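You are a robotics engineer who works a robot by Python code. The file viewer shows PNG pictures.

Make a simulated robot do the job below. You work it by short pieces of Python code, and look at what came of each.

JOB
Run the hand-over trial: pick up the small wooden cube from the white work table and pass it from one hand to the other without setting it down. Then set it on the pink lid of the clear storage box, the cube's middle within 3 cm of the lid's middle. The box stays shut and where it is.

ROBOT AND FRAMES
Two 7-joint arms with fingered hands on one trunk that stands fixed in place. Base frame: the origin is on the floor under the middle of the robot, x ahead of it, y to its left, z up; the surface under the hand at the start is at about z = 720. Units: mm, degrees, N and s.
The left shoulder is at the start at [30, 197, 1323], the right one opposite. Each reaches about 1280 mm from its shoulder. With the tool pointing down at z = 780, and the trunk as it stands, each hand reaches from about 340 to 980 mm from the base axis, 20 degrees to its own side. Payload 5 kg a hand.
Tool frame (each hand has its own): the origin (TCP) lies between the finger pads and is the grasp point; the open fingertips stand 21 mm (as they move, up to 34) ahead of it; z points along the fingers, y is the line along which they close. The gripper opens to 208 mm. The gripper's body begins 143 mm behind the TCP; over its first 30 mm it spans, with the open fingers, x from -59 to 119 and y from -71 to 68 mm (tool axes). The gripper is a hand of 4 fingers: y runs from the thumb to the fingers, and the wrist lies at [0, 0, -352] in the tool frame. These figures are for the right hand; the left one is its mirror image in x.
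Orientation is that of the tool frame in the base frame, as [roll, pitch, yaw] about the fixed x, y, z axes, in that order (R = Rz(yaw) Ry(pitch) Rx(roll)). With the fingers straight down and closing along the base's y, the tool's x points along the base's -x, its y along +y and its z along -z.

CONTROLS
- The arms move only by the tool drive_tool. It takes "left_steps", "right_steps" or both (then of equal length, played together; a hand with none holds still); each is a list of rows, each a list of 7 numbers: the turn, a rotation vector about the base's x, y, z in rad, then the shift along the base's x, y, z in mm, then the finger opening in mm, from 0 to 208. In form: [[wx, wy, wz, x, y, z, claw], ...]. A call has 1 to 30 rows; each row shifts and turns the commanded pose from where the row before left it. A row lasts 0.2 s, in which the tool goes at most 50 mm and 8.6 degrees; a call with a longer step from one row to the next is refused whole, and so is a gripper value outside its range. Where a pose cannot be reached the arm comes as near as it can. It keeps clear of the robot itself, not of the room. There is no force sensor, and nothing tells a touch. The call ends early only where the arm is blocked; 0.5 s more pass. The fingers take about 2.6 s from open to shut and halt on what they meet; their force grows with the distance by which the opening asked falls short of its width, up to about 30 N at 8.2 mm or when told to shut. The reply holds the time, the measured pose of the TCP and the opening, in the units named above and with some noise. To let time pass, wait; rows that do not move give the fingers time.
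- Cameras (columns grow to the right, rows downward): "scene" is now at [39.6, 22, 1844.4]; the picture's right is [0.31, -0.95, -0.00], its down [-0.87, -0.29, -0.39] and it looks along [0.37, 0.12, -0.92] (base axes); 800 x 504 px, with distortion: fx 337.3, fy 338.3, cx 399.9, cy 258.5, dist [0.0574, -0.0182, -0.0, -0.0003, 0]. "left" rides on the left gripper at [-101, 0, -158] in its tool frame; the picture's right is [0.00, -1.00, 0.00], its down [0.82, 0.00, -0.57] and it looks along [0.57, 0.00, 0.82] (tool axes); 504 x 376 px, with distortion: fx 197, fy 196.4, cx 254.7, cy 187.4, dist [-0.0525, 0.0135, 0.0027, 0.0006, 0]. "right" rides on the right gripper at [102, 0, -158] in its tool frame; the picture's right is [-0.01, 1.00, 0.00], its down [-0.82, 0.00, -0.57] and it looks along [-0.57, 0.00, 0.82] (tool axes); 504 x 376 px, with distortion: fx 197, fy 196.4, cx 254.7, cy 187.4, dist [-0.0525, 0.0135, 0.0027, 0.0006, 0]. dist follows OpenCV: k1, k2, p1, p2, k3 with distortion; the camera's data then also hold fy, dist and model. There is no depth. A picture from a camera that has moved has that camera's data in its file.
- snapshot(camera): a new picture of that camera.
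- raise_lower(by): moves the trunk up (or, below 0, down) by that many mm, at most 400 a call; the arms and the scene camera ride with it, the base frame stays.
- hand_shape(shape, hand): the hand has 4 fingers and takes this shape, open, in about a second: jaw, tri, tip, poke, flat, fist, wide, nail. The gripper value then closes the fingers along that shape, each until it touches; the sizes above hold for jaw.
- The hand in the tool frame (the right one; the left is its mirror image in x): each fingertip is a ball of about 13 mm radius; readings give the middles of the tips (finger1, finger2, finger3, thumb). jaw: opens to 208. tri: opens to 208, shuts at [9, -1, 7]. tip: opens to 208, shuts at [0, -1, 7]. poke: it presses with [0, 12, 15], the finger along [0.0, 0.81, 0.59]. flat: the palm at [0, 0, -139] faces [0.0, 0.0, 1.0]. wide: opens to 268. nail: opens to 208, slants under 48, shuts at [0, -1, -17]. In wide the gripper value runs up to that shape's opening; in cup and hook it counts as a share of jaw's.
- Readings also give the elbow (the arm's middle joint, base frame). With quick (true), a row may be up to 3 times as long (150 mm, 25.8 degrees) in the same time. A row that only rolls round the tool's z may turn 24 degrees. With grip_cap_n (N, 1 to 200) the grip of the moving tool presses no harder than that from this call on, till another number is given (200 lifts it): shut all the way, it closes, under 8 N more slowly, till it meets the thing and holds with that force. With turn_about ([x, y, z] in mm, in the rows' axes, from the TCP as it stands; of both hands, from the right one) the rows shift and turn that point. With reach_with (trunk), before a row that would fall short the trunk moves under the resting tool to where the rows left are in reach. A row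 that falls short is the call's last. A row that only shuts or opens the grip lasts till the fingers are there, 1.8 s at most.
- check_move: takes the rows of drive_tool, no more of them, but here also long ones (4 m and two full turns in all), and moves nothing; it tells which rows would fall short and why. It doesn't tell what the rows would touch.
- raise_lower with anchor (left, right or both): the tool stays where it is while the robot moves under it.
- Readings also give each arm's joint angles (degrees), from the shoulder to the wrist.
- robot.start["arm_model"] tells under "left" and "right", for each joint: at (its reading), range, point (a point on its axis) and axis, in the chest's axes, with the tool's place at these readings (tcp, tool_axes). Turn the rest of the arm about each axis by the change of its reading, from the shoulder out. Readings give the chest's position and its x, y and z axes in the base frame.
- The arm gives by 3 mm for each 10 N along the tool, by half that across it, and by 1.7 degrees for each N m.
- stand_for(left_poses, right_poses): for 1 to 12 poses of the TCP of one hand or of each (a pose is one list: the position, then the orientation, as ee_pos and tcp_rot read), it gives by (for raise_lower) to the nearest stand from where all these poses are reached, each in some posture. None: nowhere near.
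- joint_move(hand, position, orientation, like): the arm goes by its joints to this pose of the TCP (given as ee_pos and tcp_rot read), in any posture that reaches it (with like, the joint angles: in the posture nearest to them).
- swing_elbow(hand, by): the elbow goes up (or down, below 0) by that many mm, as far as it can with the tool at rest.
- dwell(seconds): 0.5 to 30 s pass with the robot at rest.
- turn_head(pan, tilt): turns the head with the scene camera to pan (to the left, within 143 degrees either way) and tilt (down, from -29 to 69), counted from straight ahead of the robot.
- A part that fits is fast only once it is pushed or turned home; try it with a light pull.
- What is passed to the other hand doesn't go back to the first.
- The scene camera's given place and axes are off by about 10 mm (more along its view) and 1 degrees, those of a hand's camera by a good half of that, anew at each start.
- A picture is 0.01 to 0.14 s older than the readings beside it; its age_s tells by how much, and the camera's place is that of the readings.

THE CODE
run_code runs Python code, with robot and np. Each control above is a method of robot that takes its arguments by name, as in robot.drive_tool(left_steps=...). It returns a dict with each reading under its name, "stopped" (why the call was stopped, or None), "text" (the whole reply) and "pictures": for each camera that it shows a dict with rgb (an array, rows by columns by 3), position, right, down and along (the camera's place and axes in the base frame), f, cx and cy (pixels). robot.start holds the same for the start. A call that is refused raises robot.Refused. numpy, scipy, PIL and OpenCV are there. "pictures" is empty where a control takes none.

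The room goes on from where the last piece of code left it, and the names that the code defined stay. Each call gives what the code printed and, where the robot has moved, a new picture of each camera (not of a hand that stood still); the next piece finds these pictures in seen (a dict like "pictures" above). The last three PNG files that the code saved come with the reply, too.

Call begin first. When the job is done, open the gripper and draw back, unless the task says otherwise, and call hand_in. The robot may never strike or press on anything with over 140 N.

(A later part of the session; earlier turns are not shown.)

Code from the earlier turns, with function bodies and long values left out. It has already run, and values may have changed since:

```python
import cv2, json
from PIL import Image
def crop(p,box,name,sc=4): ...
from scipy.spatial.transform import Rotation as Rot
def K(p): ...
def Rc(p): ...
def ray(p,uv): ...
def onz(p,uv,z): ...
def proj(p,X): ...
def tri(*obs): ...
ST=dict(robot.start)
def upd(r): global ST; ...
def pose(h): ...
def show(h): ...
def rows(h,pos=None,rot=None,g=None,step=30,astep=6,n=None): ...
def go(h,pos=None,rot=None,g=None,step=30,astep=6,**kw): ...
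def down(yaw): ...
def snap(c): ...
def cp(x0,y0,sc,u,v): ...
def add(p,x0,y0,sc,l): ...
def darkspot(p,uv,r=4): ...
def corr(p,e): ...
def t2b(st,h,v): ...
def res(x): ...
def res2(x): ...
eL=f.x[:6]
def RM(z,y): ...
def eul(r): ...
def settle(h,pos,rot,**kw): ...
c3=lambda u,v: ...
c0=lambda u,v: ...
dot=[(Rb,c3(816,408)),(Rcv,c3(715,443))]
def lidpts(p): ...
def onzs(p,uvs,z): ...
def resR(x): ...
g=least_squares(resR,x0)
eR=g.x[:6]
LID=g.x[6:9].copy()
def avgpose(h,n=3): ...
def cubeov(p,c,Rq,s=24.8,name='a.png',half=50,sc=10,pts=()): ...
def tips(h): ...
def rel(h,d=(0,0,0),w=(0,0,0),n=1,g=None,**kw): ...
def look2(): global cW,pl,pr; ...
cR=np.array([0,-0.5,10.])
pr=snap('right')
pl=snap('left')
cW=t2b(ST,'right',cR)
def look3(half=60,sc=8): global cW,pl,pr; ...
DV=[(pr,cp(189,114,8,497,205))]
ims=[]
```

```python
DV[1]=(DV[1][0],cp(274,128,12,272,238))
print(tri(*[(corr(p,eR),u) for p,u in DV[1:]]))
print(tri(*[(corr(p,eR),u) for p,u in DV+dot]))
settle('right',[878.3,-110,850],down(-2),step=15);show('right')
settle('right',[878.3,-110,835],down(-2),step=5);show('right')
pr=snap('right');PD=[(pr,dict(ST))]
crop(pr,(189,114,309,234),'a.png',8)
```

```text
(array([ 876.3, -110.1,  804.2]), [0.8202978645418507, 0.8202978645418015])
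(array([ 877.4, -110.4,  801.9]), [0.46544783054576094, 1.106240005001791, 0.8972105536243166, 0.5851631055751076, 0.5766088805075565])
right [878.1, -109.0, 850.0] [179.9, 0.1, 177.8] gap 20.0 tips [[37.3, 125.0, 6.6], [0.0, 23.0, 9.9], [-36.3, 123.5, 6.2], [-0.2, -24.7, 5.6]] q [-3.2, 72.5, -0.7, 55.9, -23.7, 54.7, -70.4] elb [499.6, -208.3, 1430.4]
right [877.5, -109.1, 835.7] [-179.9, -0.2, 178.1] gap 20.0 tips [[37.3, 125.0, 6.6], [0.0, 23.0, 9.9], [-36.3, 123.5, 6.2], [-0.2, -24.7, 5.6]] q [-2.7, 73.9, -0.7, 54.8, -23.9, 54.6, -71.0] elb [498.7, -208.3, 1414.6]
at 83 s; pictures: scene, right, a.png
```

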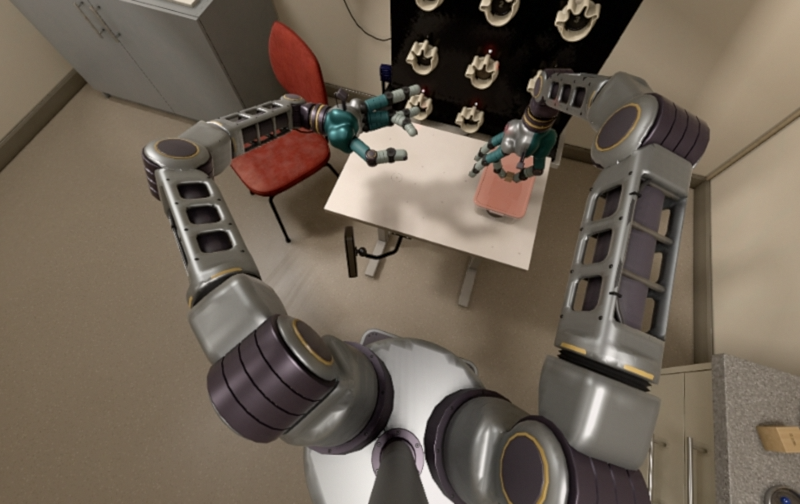

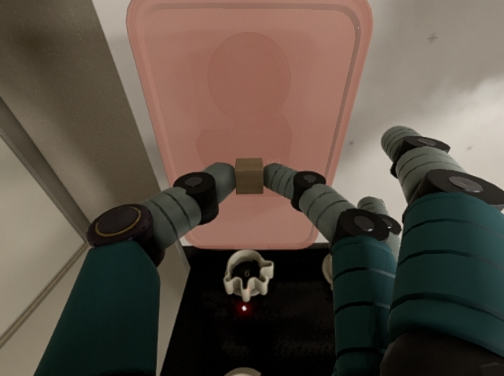

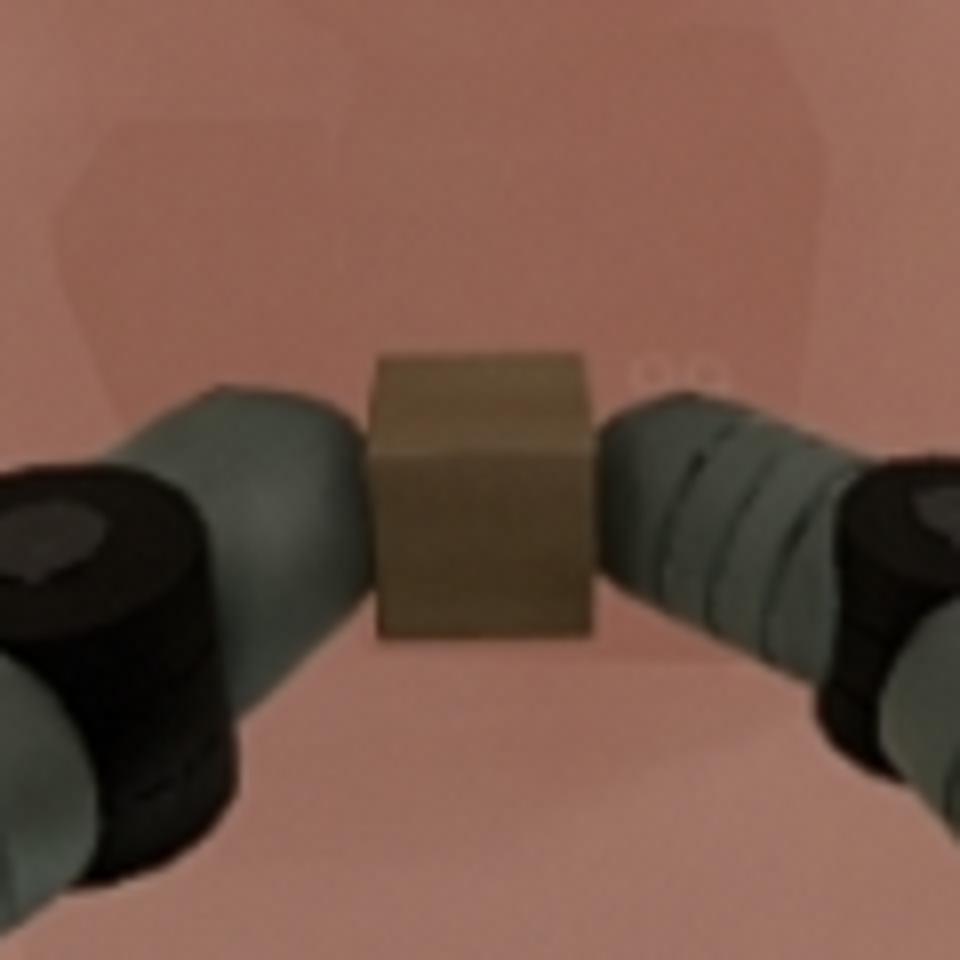

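```python
def shift(p,q,box=(230,152,270,198)):
    a=p['rgb'][box[1]:box[3],box[0]:box[2],0].astype(np.float32);b=q['rgb'][box[1]:box[3],box[0]:box[2],0].astype(np.float32)
    W=np.eye(2,3,dtype=np.float32);_,W=cv2.findTransformECC(a,b,W,cv2.MOTION_TRANSLATION,(3,100,1e-5),None,3);return W[:,2]
for i in range(6):
    rel('right',(0,0,-2));upd(robot.dwell(seconds=0.5));p=snap('right');PD.append((p,dict(ST)))
    sft=shift(PD[0][0],p);print(ST['right_ee_pos'],ST['right_finger_gap'],ST['right_fingertips'][1],ST['right_fingertips'][3],'shift %.2f %.2f'%tuple(sft))
    if np.linalg.norm(sft)>0.35: break
crop(p,(189,114,309,234),'a.png',8)
```

```text
[876.6, -110.1, 833.1] 20.0 [0.0, 23.0, 9.9] [-0.2, -24.7, 5.6] shift 0.01 -0.00
[877.0, -110.4, 832.6] 20.0 [0.0, 23.0, 9.9] [-0.2, -24.7, 5.6] shift -0.01 -0.02
[876.4, -110.9, 830.7] 20.0 [0.0, 23.0, 9.9] [-0.2, -24.7, 5.6] shift 0.03 -0.04
[877.3, -110.6, 826.8] 20.0 [0.0, 23.0, 9.9] [-0.2, -24.7, 5.6] shift 0.01 -0.08
[876.2, -110.5, 825.3] 20.0 [0.0, 21.8, 8.5] [0.0, -26.0, 6.3] shift -0.60 -0.11
at 89 s; pictures: scene, right, a.png
```

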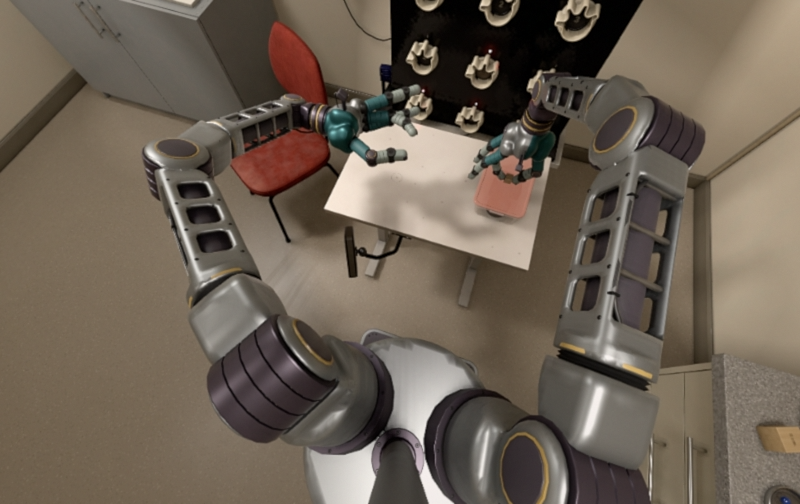

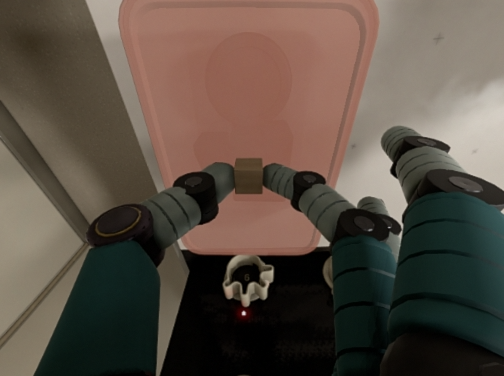

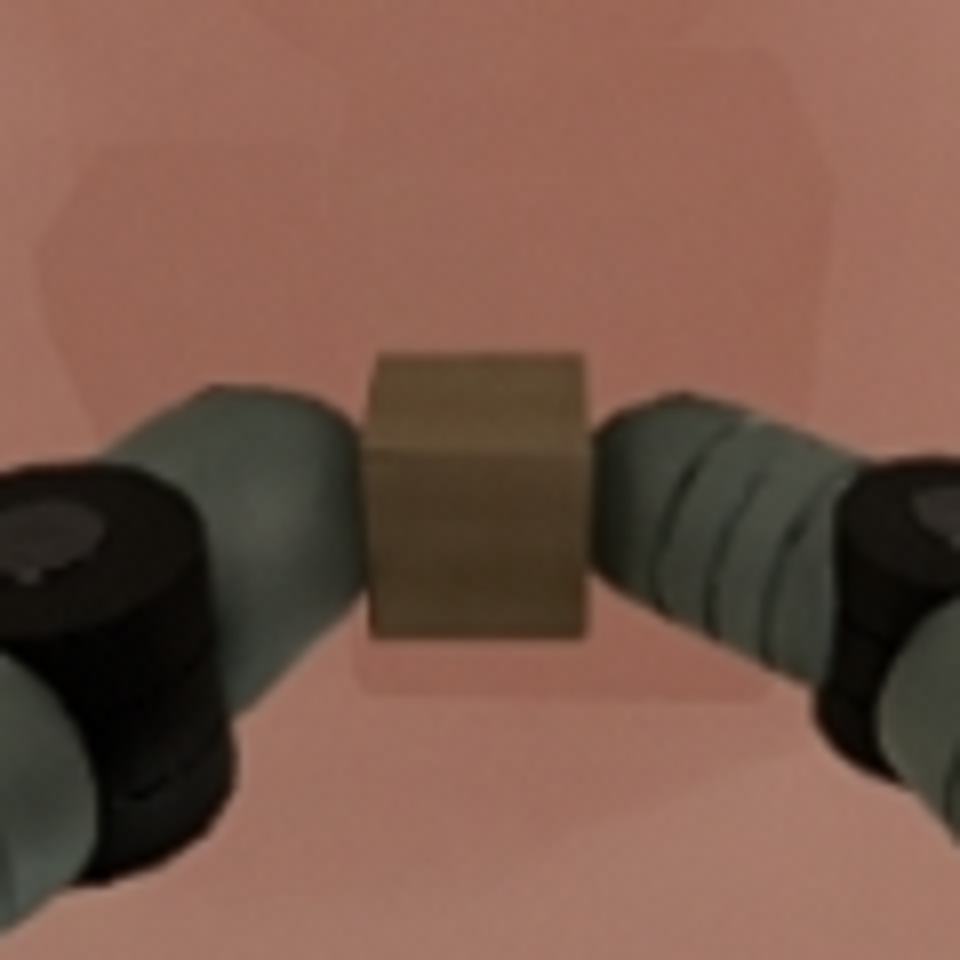

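```python
for gg in (28,36,50): rel('right',g=gg)
upd(robot.dwell(seconds=0.5));show('right')
p1=snap('right');crop(p1,(189,114,309,234),'a.png',8);print(shift(PD[-1][0],p1,(238,154,260,197)))
assert ST['right_finger_gap']>44
rel('right',(0,0,30),n=4);rel('right',(0,0,70),n=4);upd(robot.dwell(seconds=0.5));show('right')
pf=snap('right')
cubeov(corr(pf,eR),[877,-111,815],pose('right')[1],half=40,sc=10,name='b.png')
```

```text
right [876.2, -110.5, 825.4] [-180.0, -0.2, 178.1] gap 48.9 tips [[36.9, 160.6, -17.5], [0.4, 37.7, 9.5], [-37.3, 164.4, -19.3], [0.1, -39.7, 6.2]] q [-2.5, 74.6, -0.8, 54.6, -24.0, 54.1, -71.0] elb [502.6, -207.1, 1408.9]
Traceback (most recent call last):
  File "code25", line 4, in <module>
    p1=snap('right');crop(p1,(189,114,309,234),'a.png',8);print(shift(PD[-1][0],p1,(238,154,260,197)))
                                                                ~~~~~^^^^^^^^^^^^^^^^^^^^^^^^^^^^^^^^
  File "code24", line 4, in shift
    W=np.eye(2,3,dtype=np.float32);_,W=cv2.findTransformECC(a,b,W,cv2.MOTION_TRANSLATION,(3,100,1e-5),None,3);return W[:,2]
                                       ~~~~~~~~~~~~~~~~~~~~^^^^^^^^^^^^^^^^^^^^^^^^^^^^^^^^^^^^^^^^^^^^^^^^^^
cv2.error: OpenCV(4.12.0) /io/opencv/modules/video/src/ecc.cpp:574: error: (-7:Iterations do not converge) NaN encountered. in function 'findTransformECC'
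at 92 s; pictures: scene, right, a.png
```

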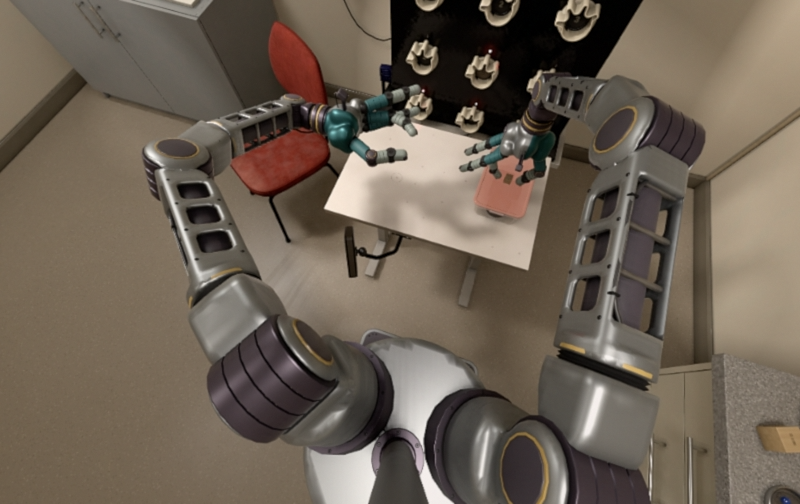

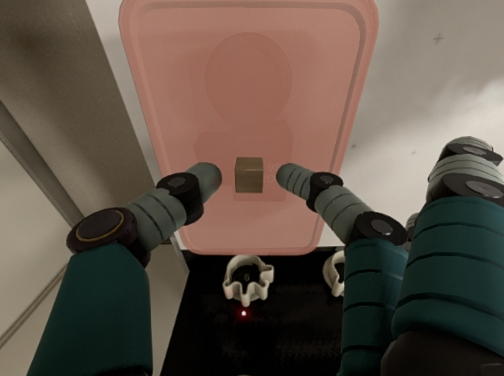

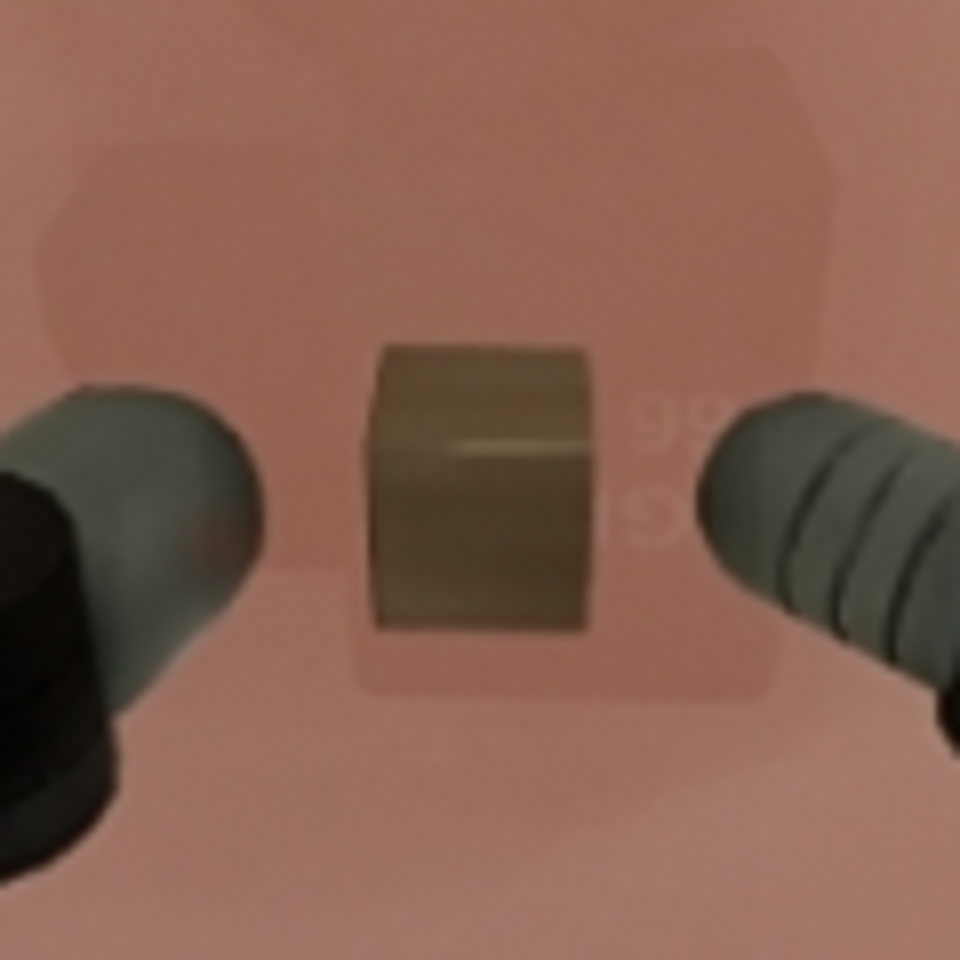

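```python
rel('right',(0,0,30),n=4);rel('right',(0,0,70),n=4)
settle('right',[840,-115,935],down(0),g=120);show('right')
pf=snap('right')
cubeov(corr(pf,eR),[877,-111,814],down(-2),half=40,sc=10,name='b.png')
q=corr(pf,eR);im=np.array(Image.fromarray(pf['rgb']).resize((1512,1128),Image.BICUBIC))
cx,cy,z,yaw,a,b,rr=g.x[6:13]
pts=[]
for sx,sy,t0 in((1,1,0),(-1,1,90),(-1,-1,180),(1,-1,270)):
    for t in np.radians(np.linspace(t0,t0+90,6)): pts.append([sx*(a-rr)+rr*np.cos(t),sy*(b-rr)+rr*np.sin(t),0])
U=(proj(q,Rot.from_euler('z',yaw,degrees=True).apply(pts)+[cx,cy,z])+0.5)*3
cv2.polylines(im,[U.astype(np.int32)],True,(0,255,0),1)
t=np.linspace(0,2*np.pi,40);U=(proj(q,np.c_[cx+30*np.cos(t),cy+30*np.sin(t),z+0*t])+0.5)*3
cv2.polylines(im,[U.astype(np.int32)],True,(0,0,255),1);Image.fromarray(im).save('a.png')
settle('right',[740,-220,1030],down(0),g=208);upd(robot.dwell(seconds=1));show('right');show('left')
```

```text
right [840.7, -115.3, 935.6] [-179.8, 0.0, 179.9] gap 120.3 tips [[36.9, 160.6, -17.5], [0.2, 71.9, 9.5], [-36.2, 164.5, -20.2], [0.5, -75.1, 6.0]] q [-4.8, 61.2, -0.4, 68.3, -24.5, 54.6, -70.2] elb [469.3, -228.6, 1518.6]
b.png origin 214 117 sc 10
right [738.4, -221.0, 1029.3] [179.9, -0.2, 179.9] gap 207.4 tips [[36.9, 160.6, -17.5], [-0.6, 117.2, 8.9], [-36.2, 164.5, -20.2], [-0.3, -119.6, 5.1]] q [-0.5, 41.2, -0.9, 90.8, -25.5, 50.7, -73.4] elb [378.1, -309.4, 1633.5]
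left [718.2, 229.2, 1042.5] [-34.2, 89.6, -124.0] gap 60.0 tips [[-36.9, 163.3, -20.7], [-0.7, 41.7, 7.5], [36.6, 161.3, -17.2], [-1.0, -45.0, 6.0]] q [57.1, 80.0, 51.8, 62.8, 9.4, 85.3, -27.7] elb [317.4, 575.1, 1243.6]
at 99 s; pictures: scene, right, left, b.png, a.png
```

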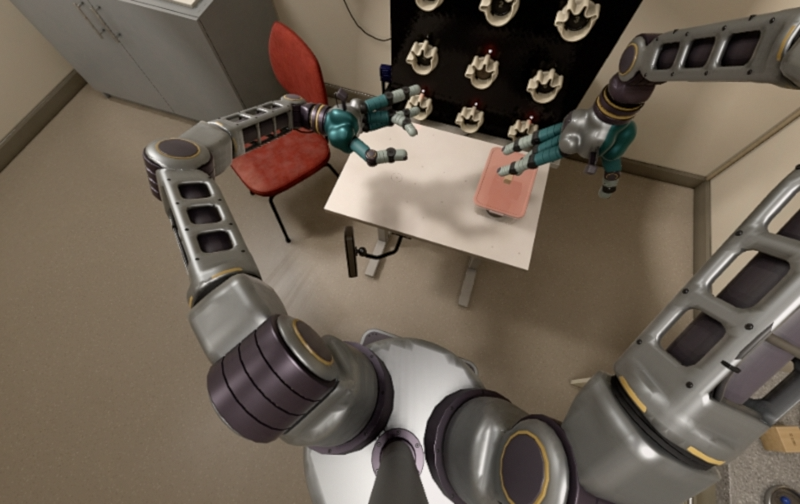

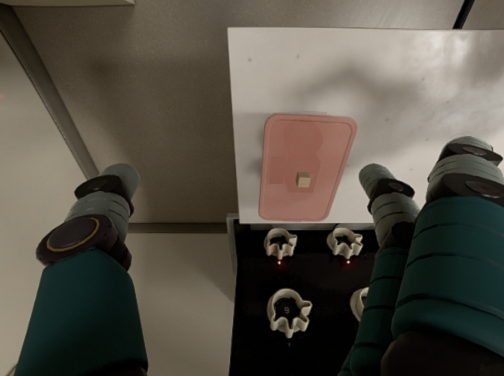

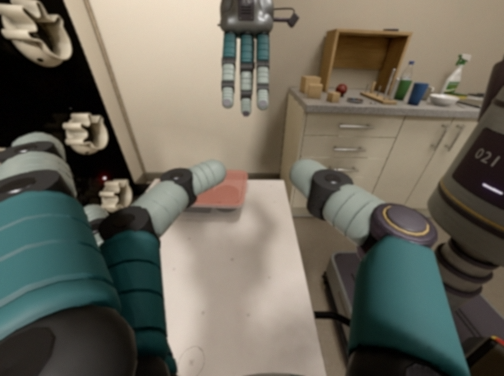

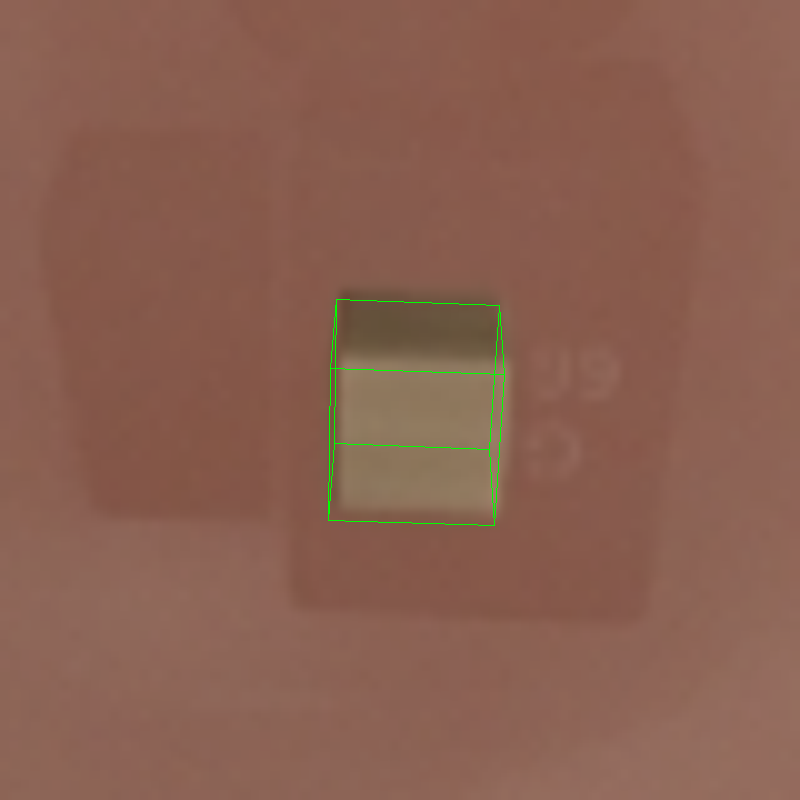

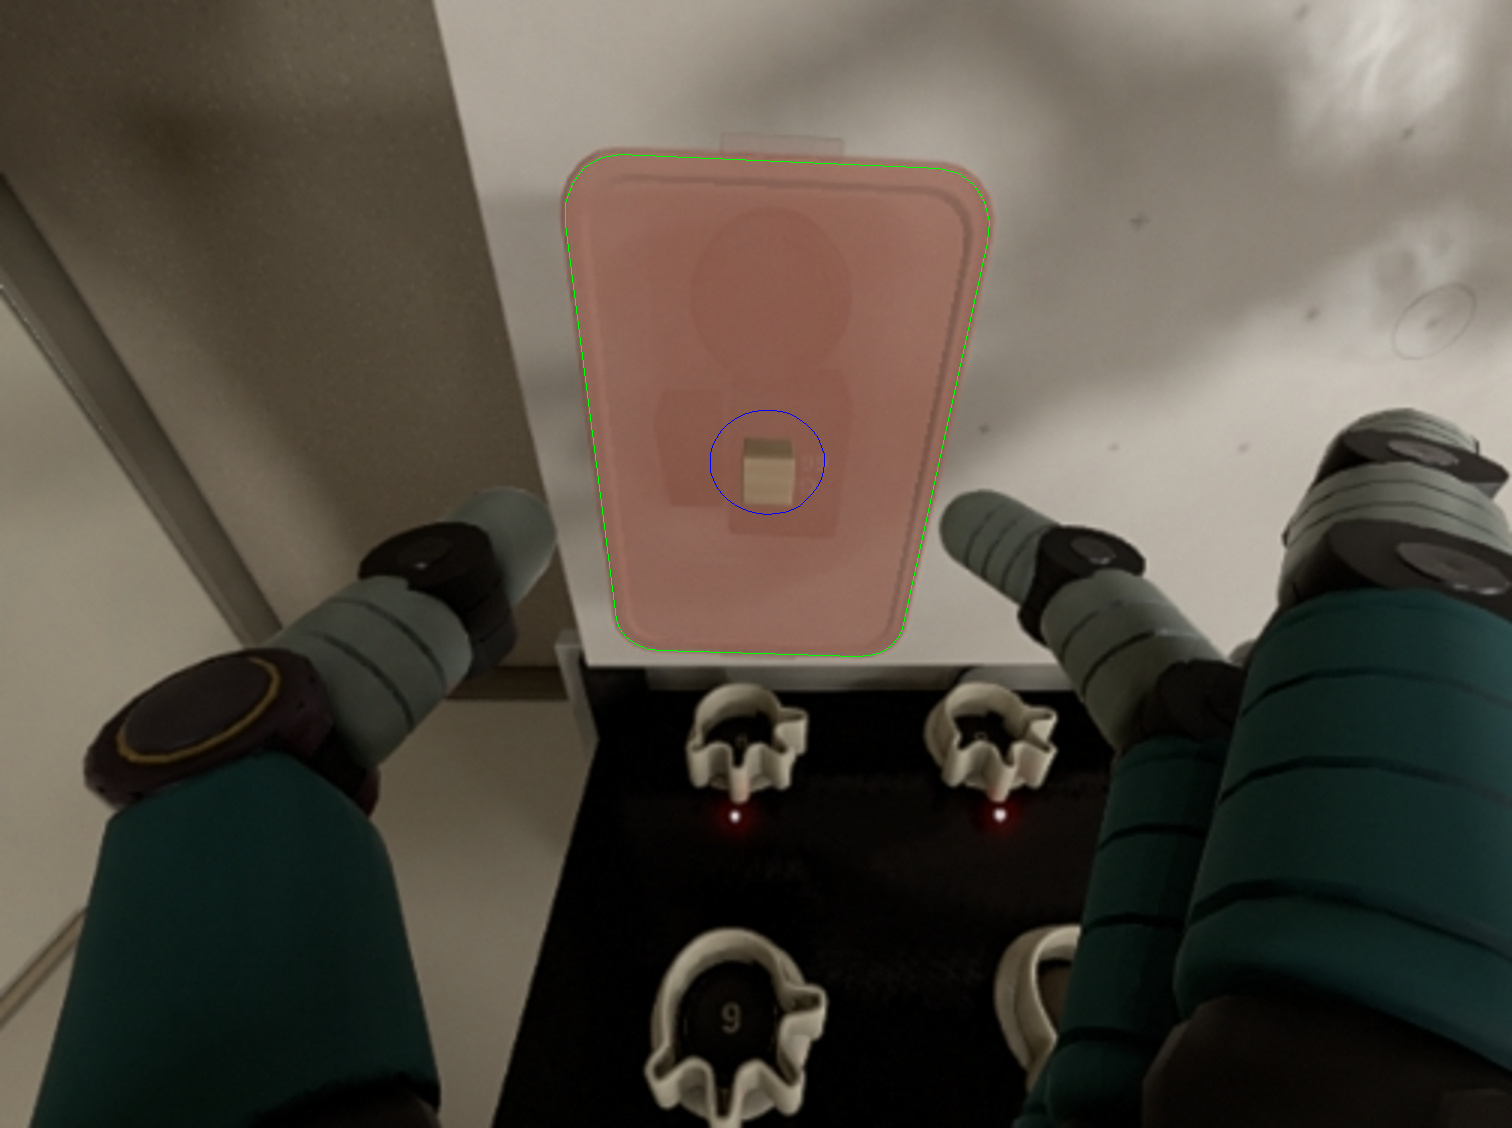

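Request:
hand_in()

```text
Handed in.
```

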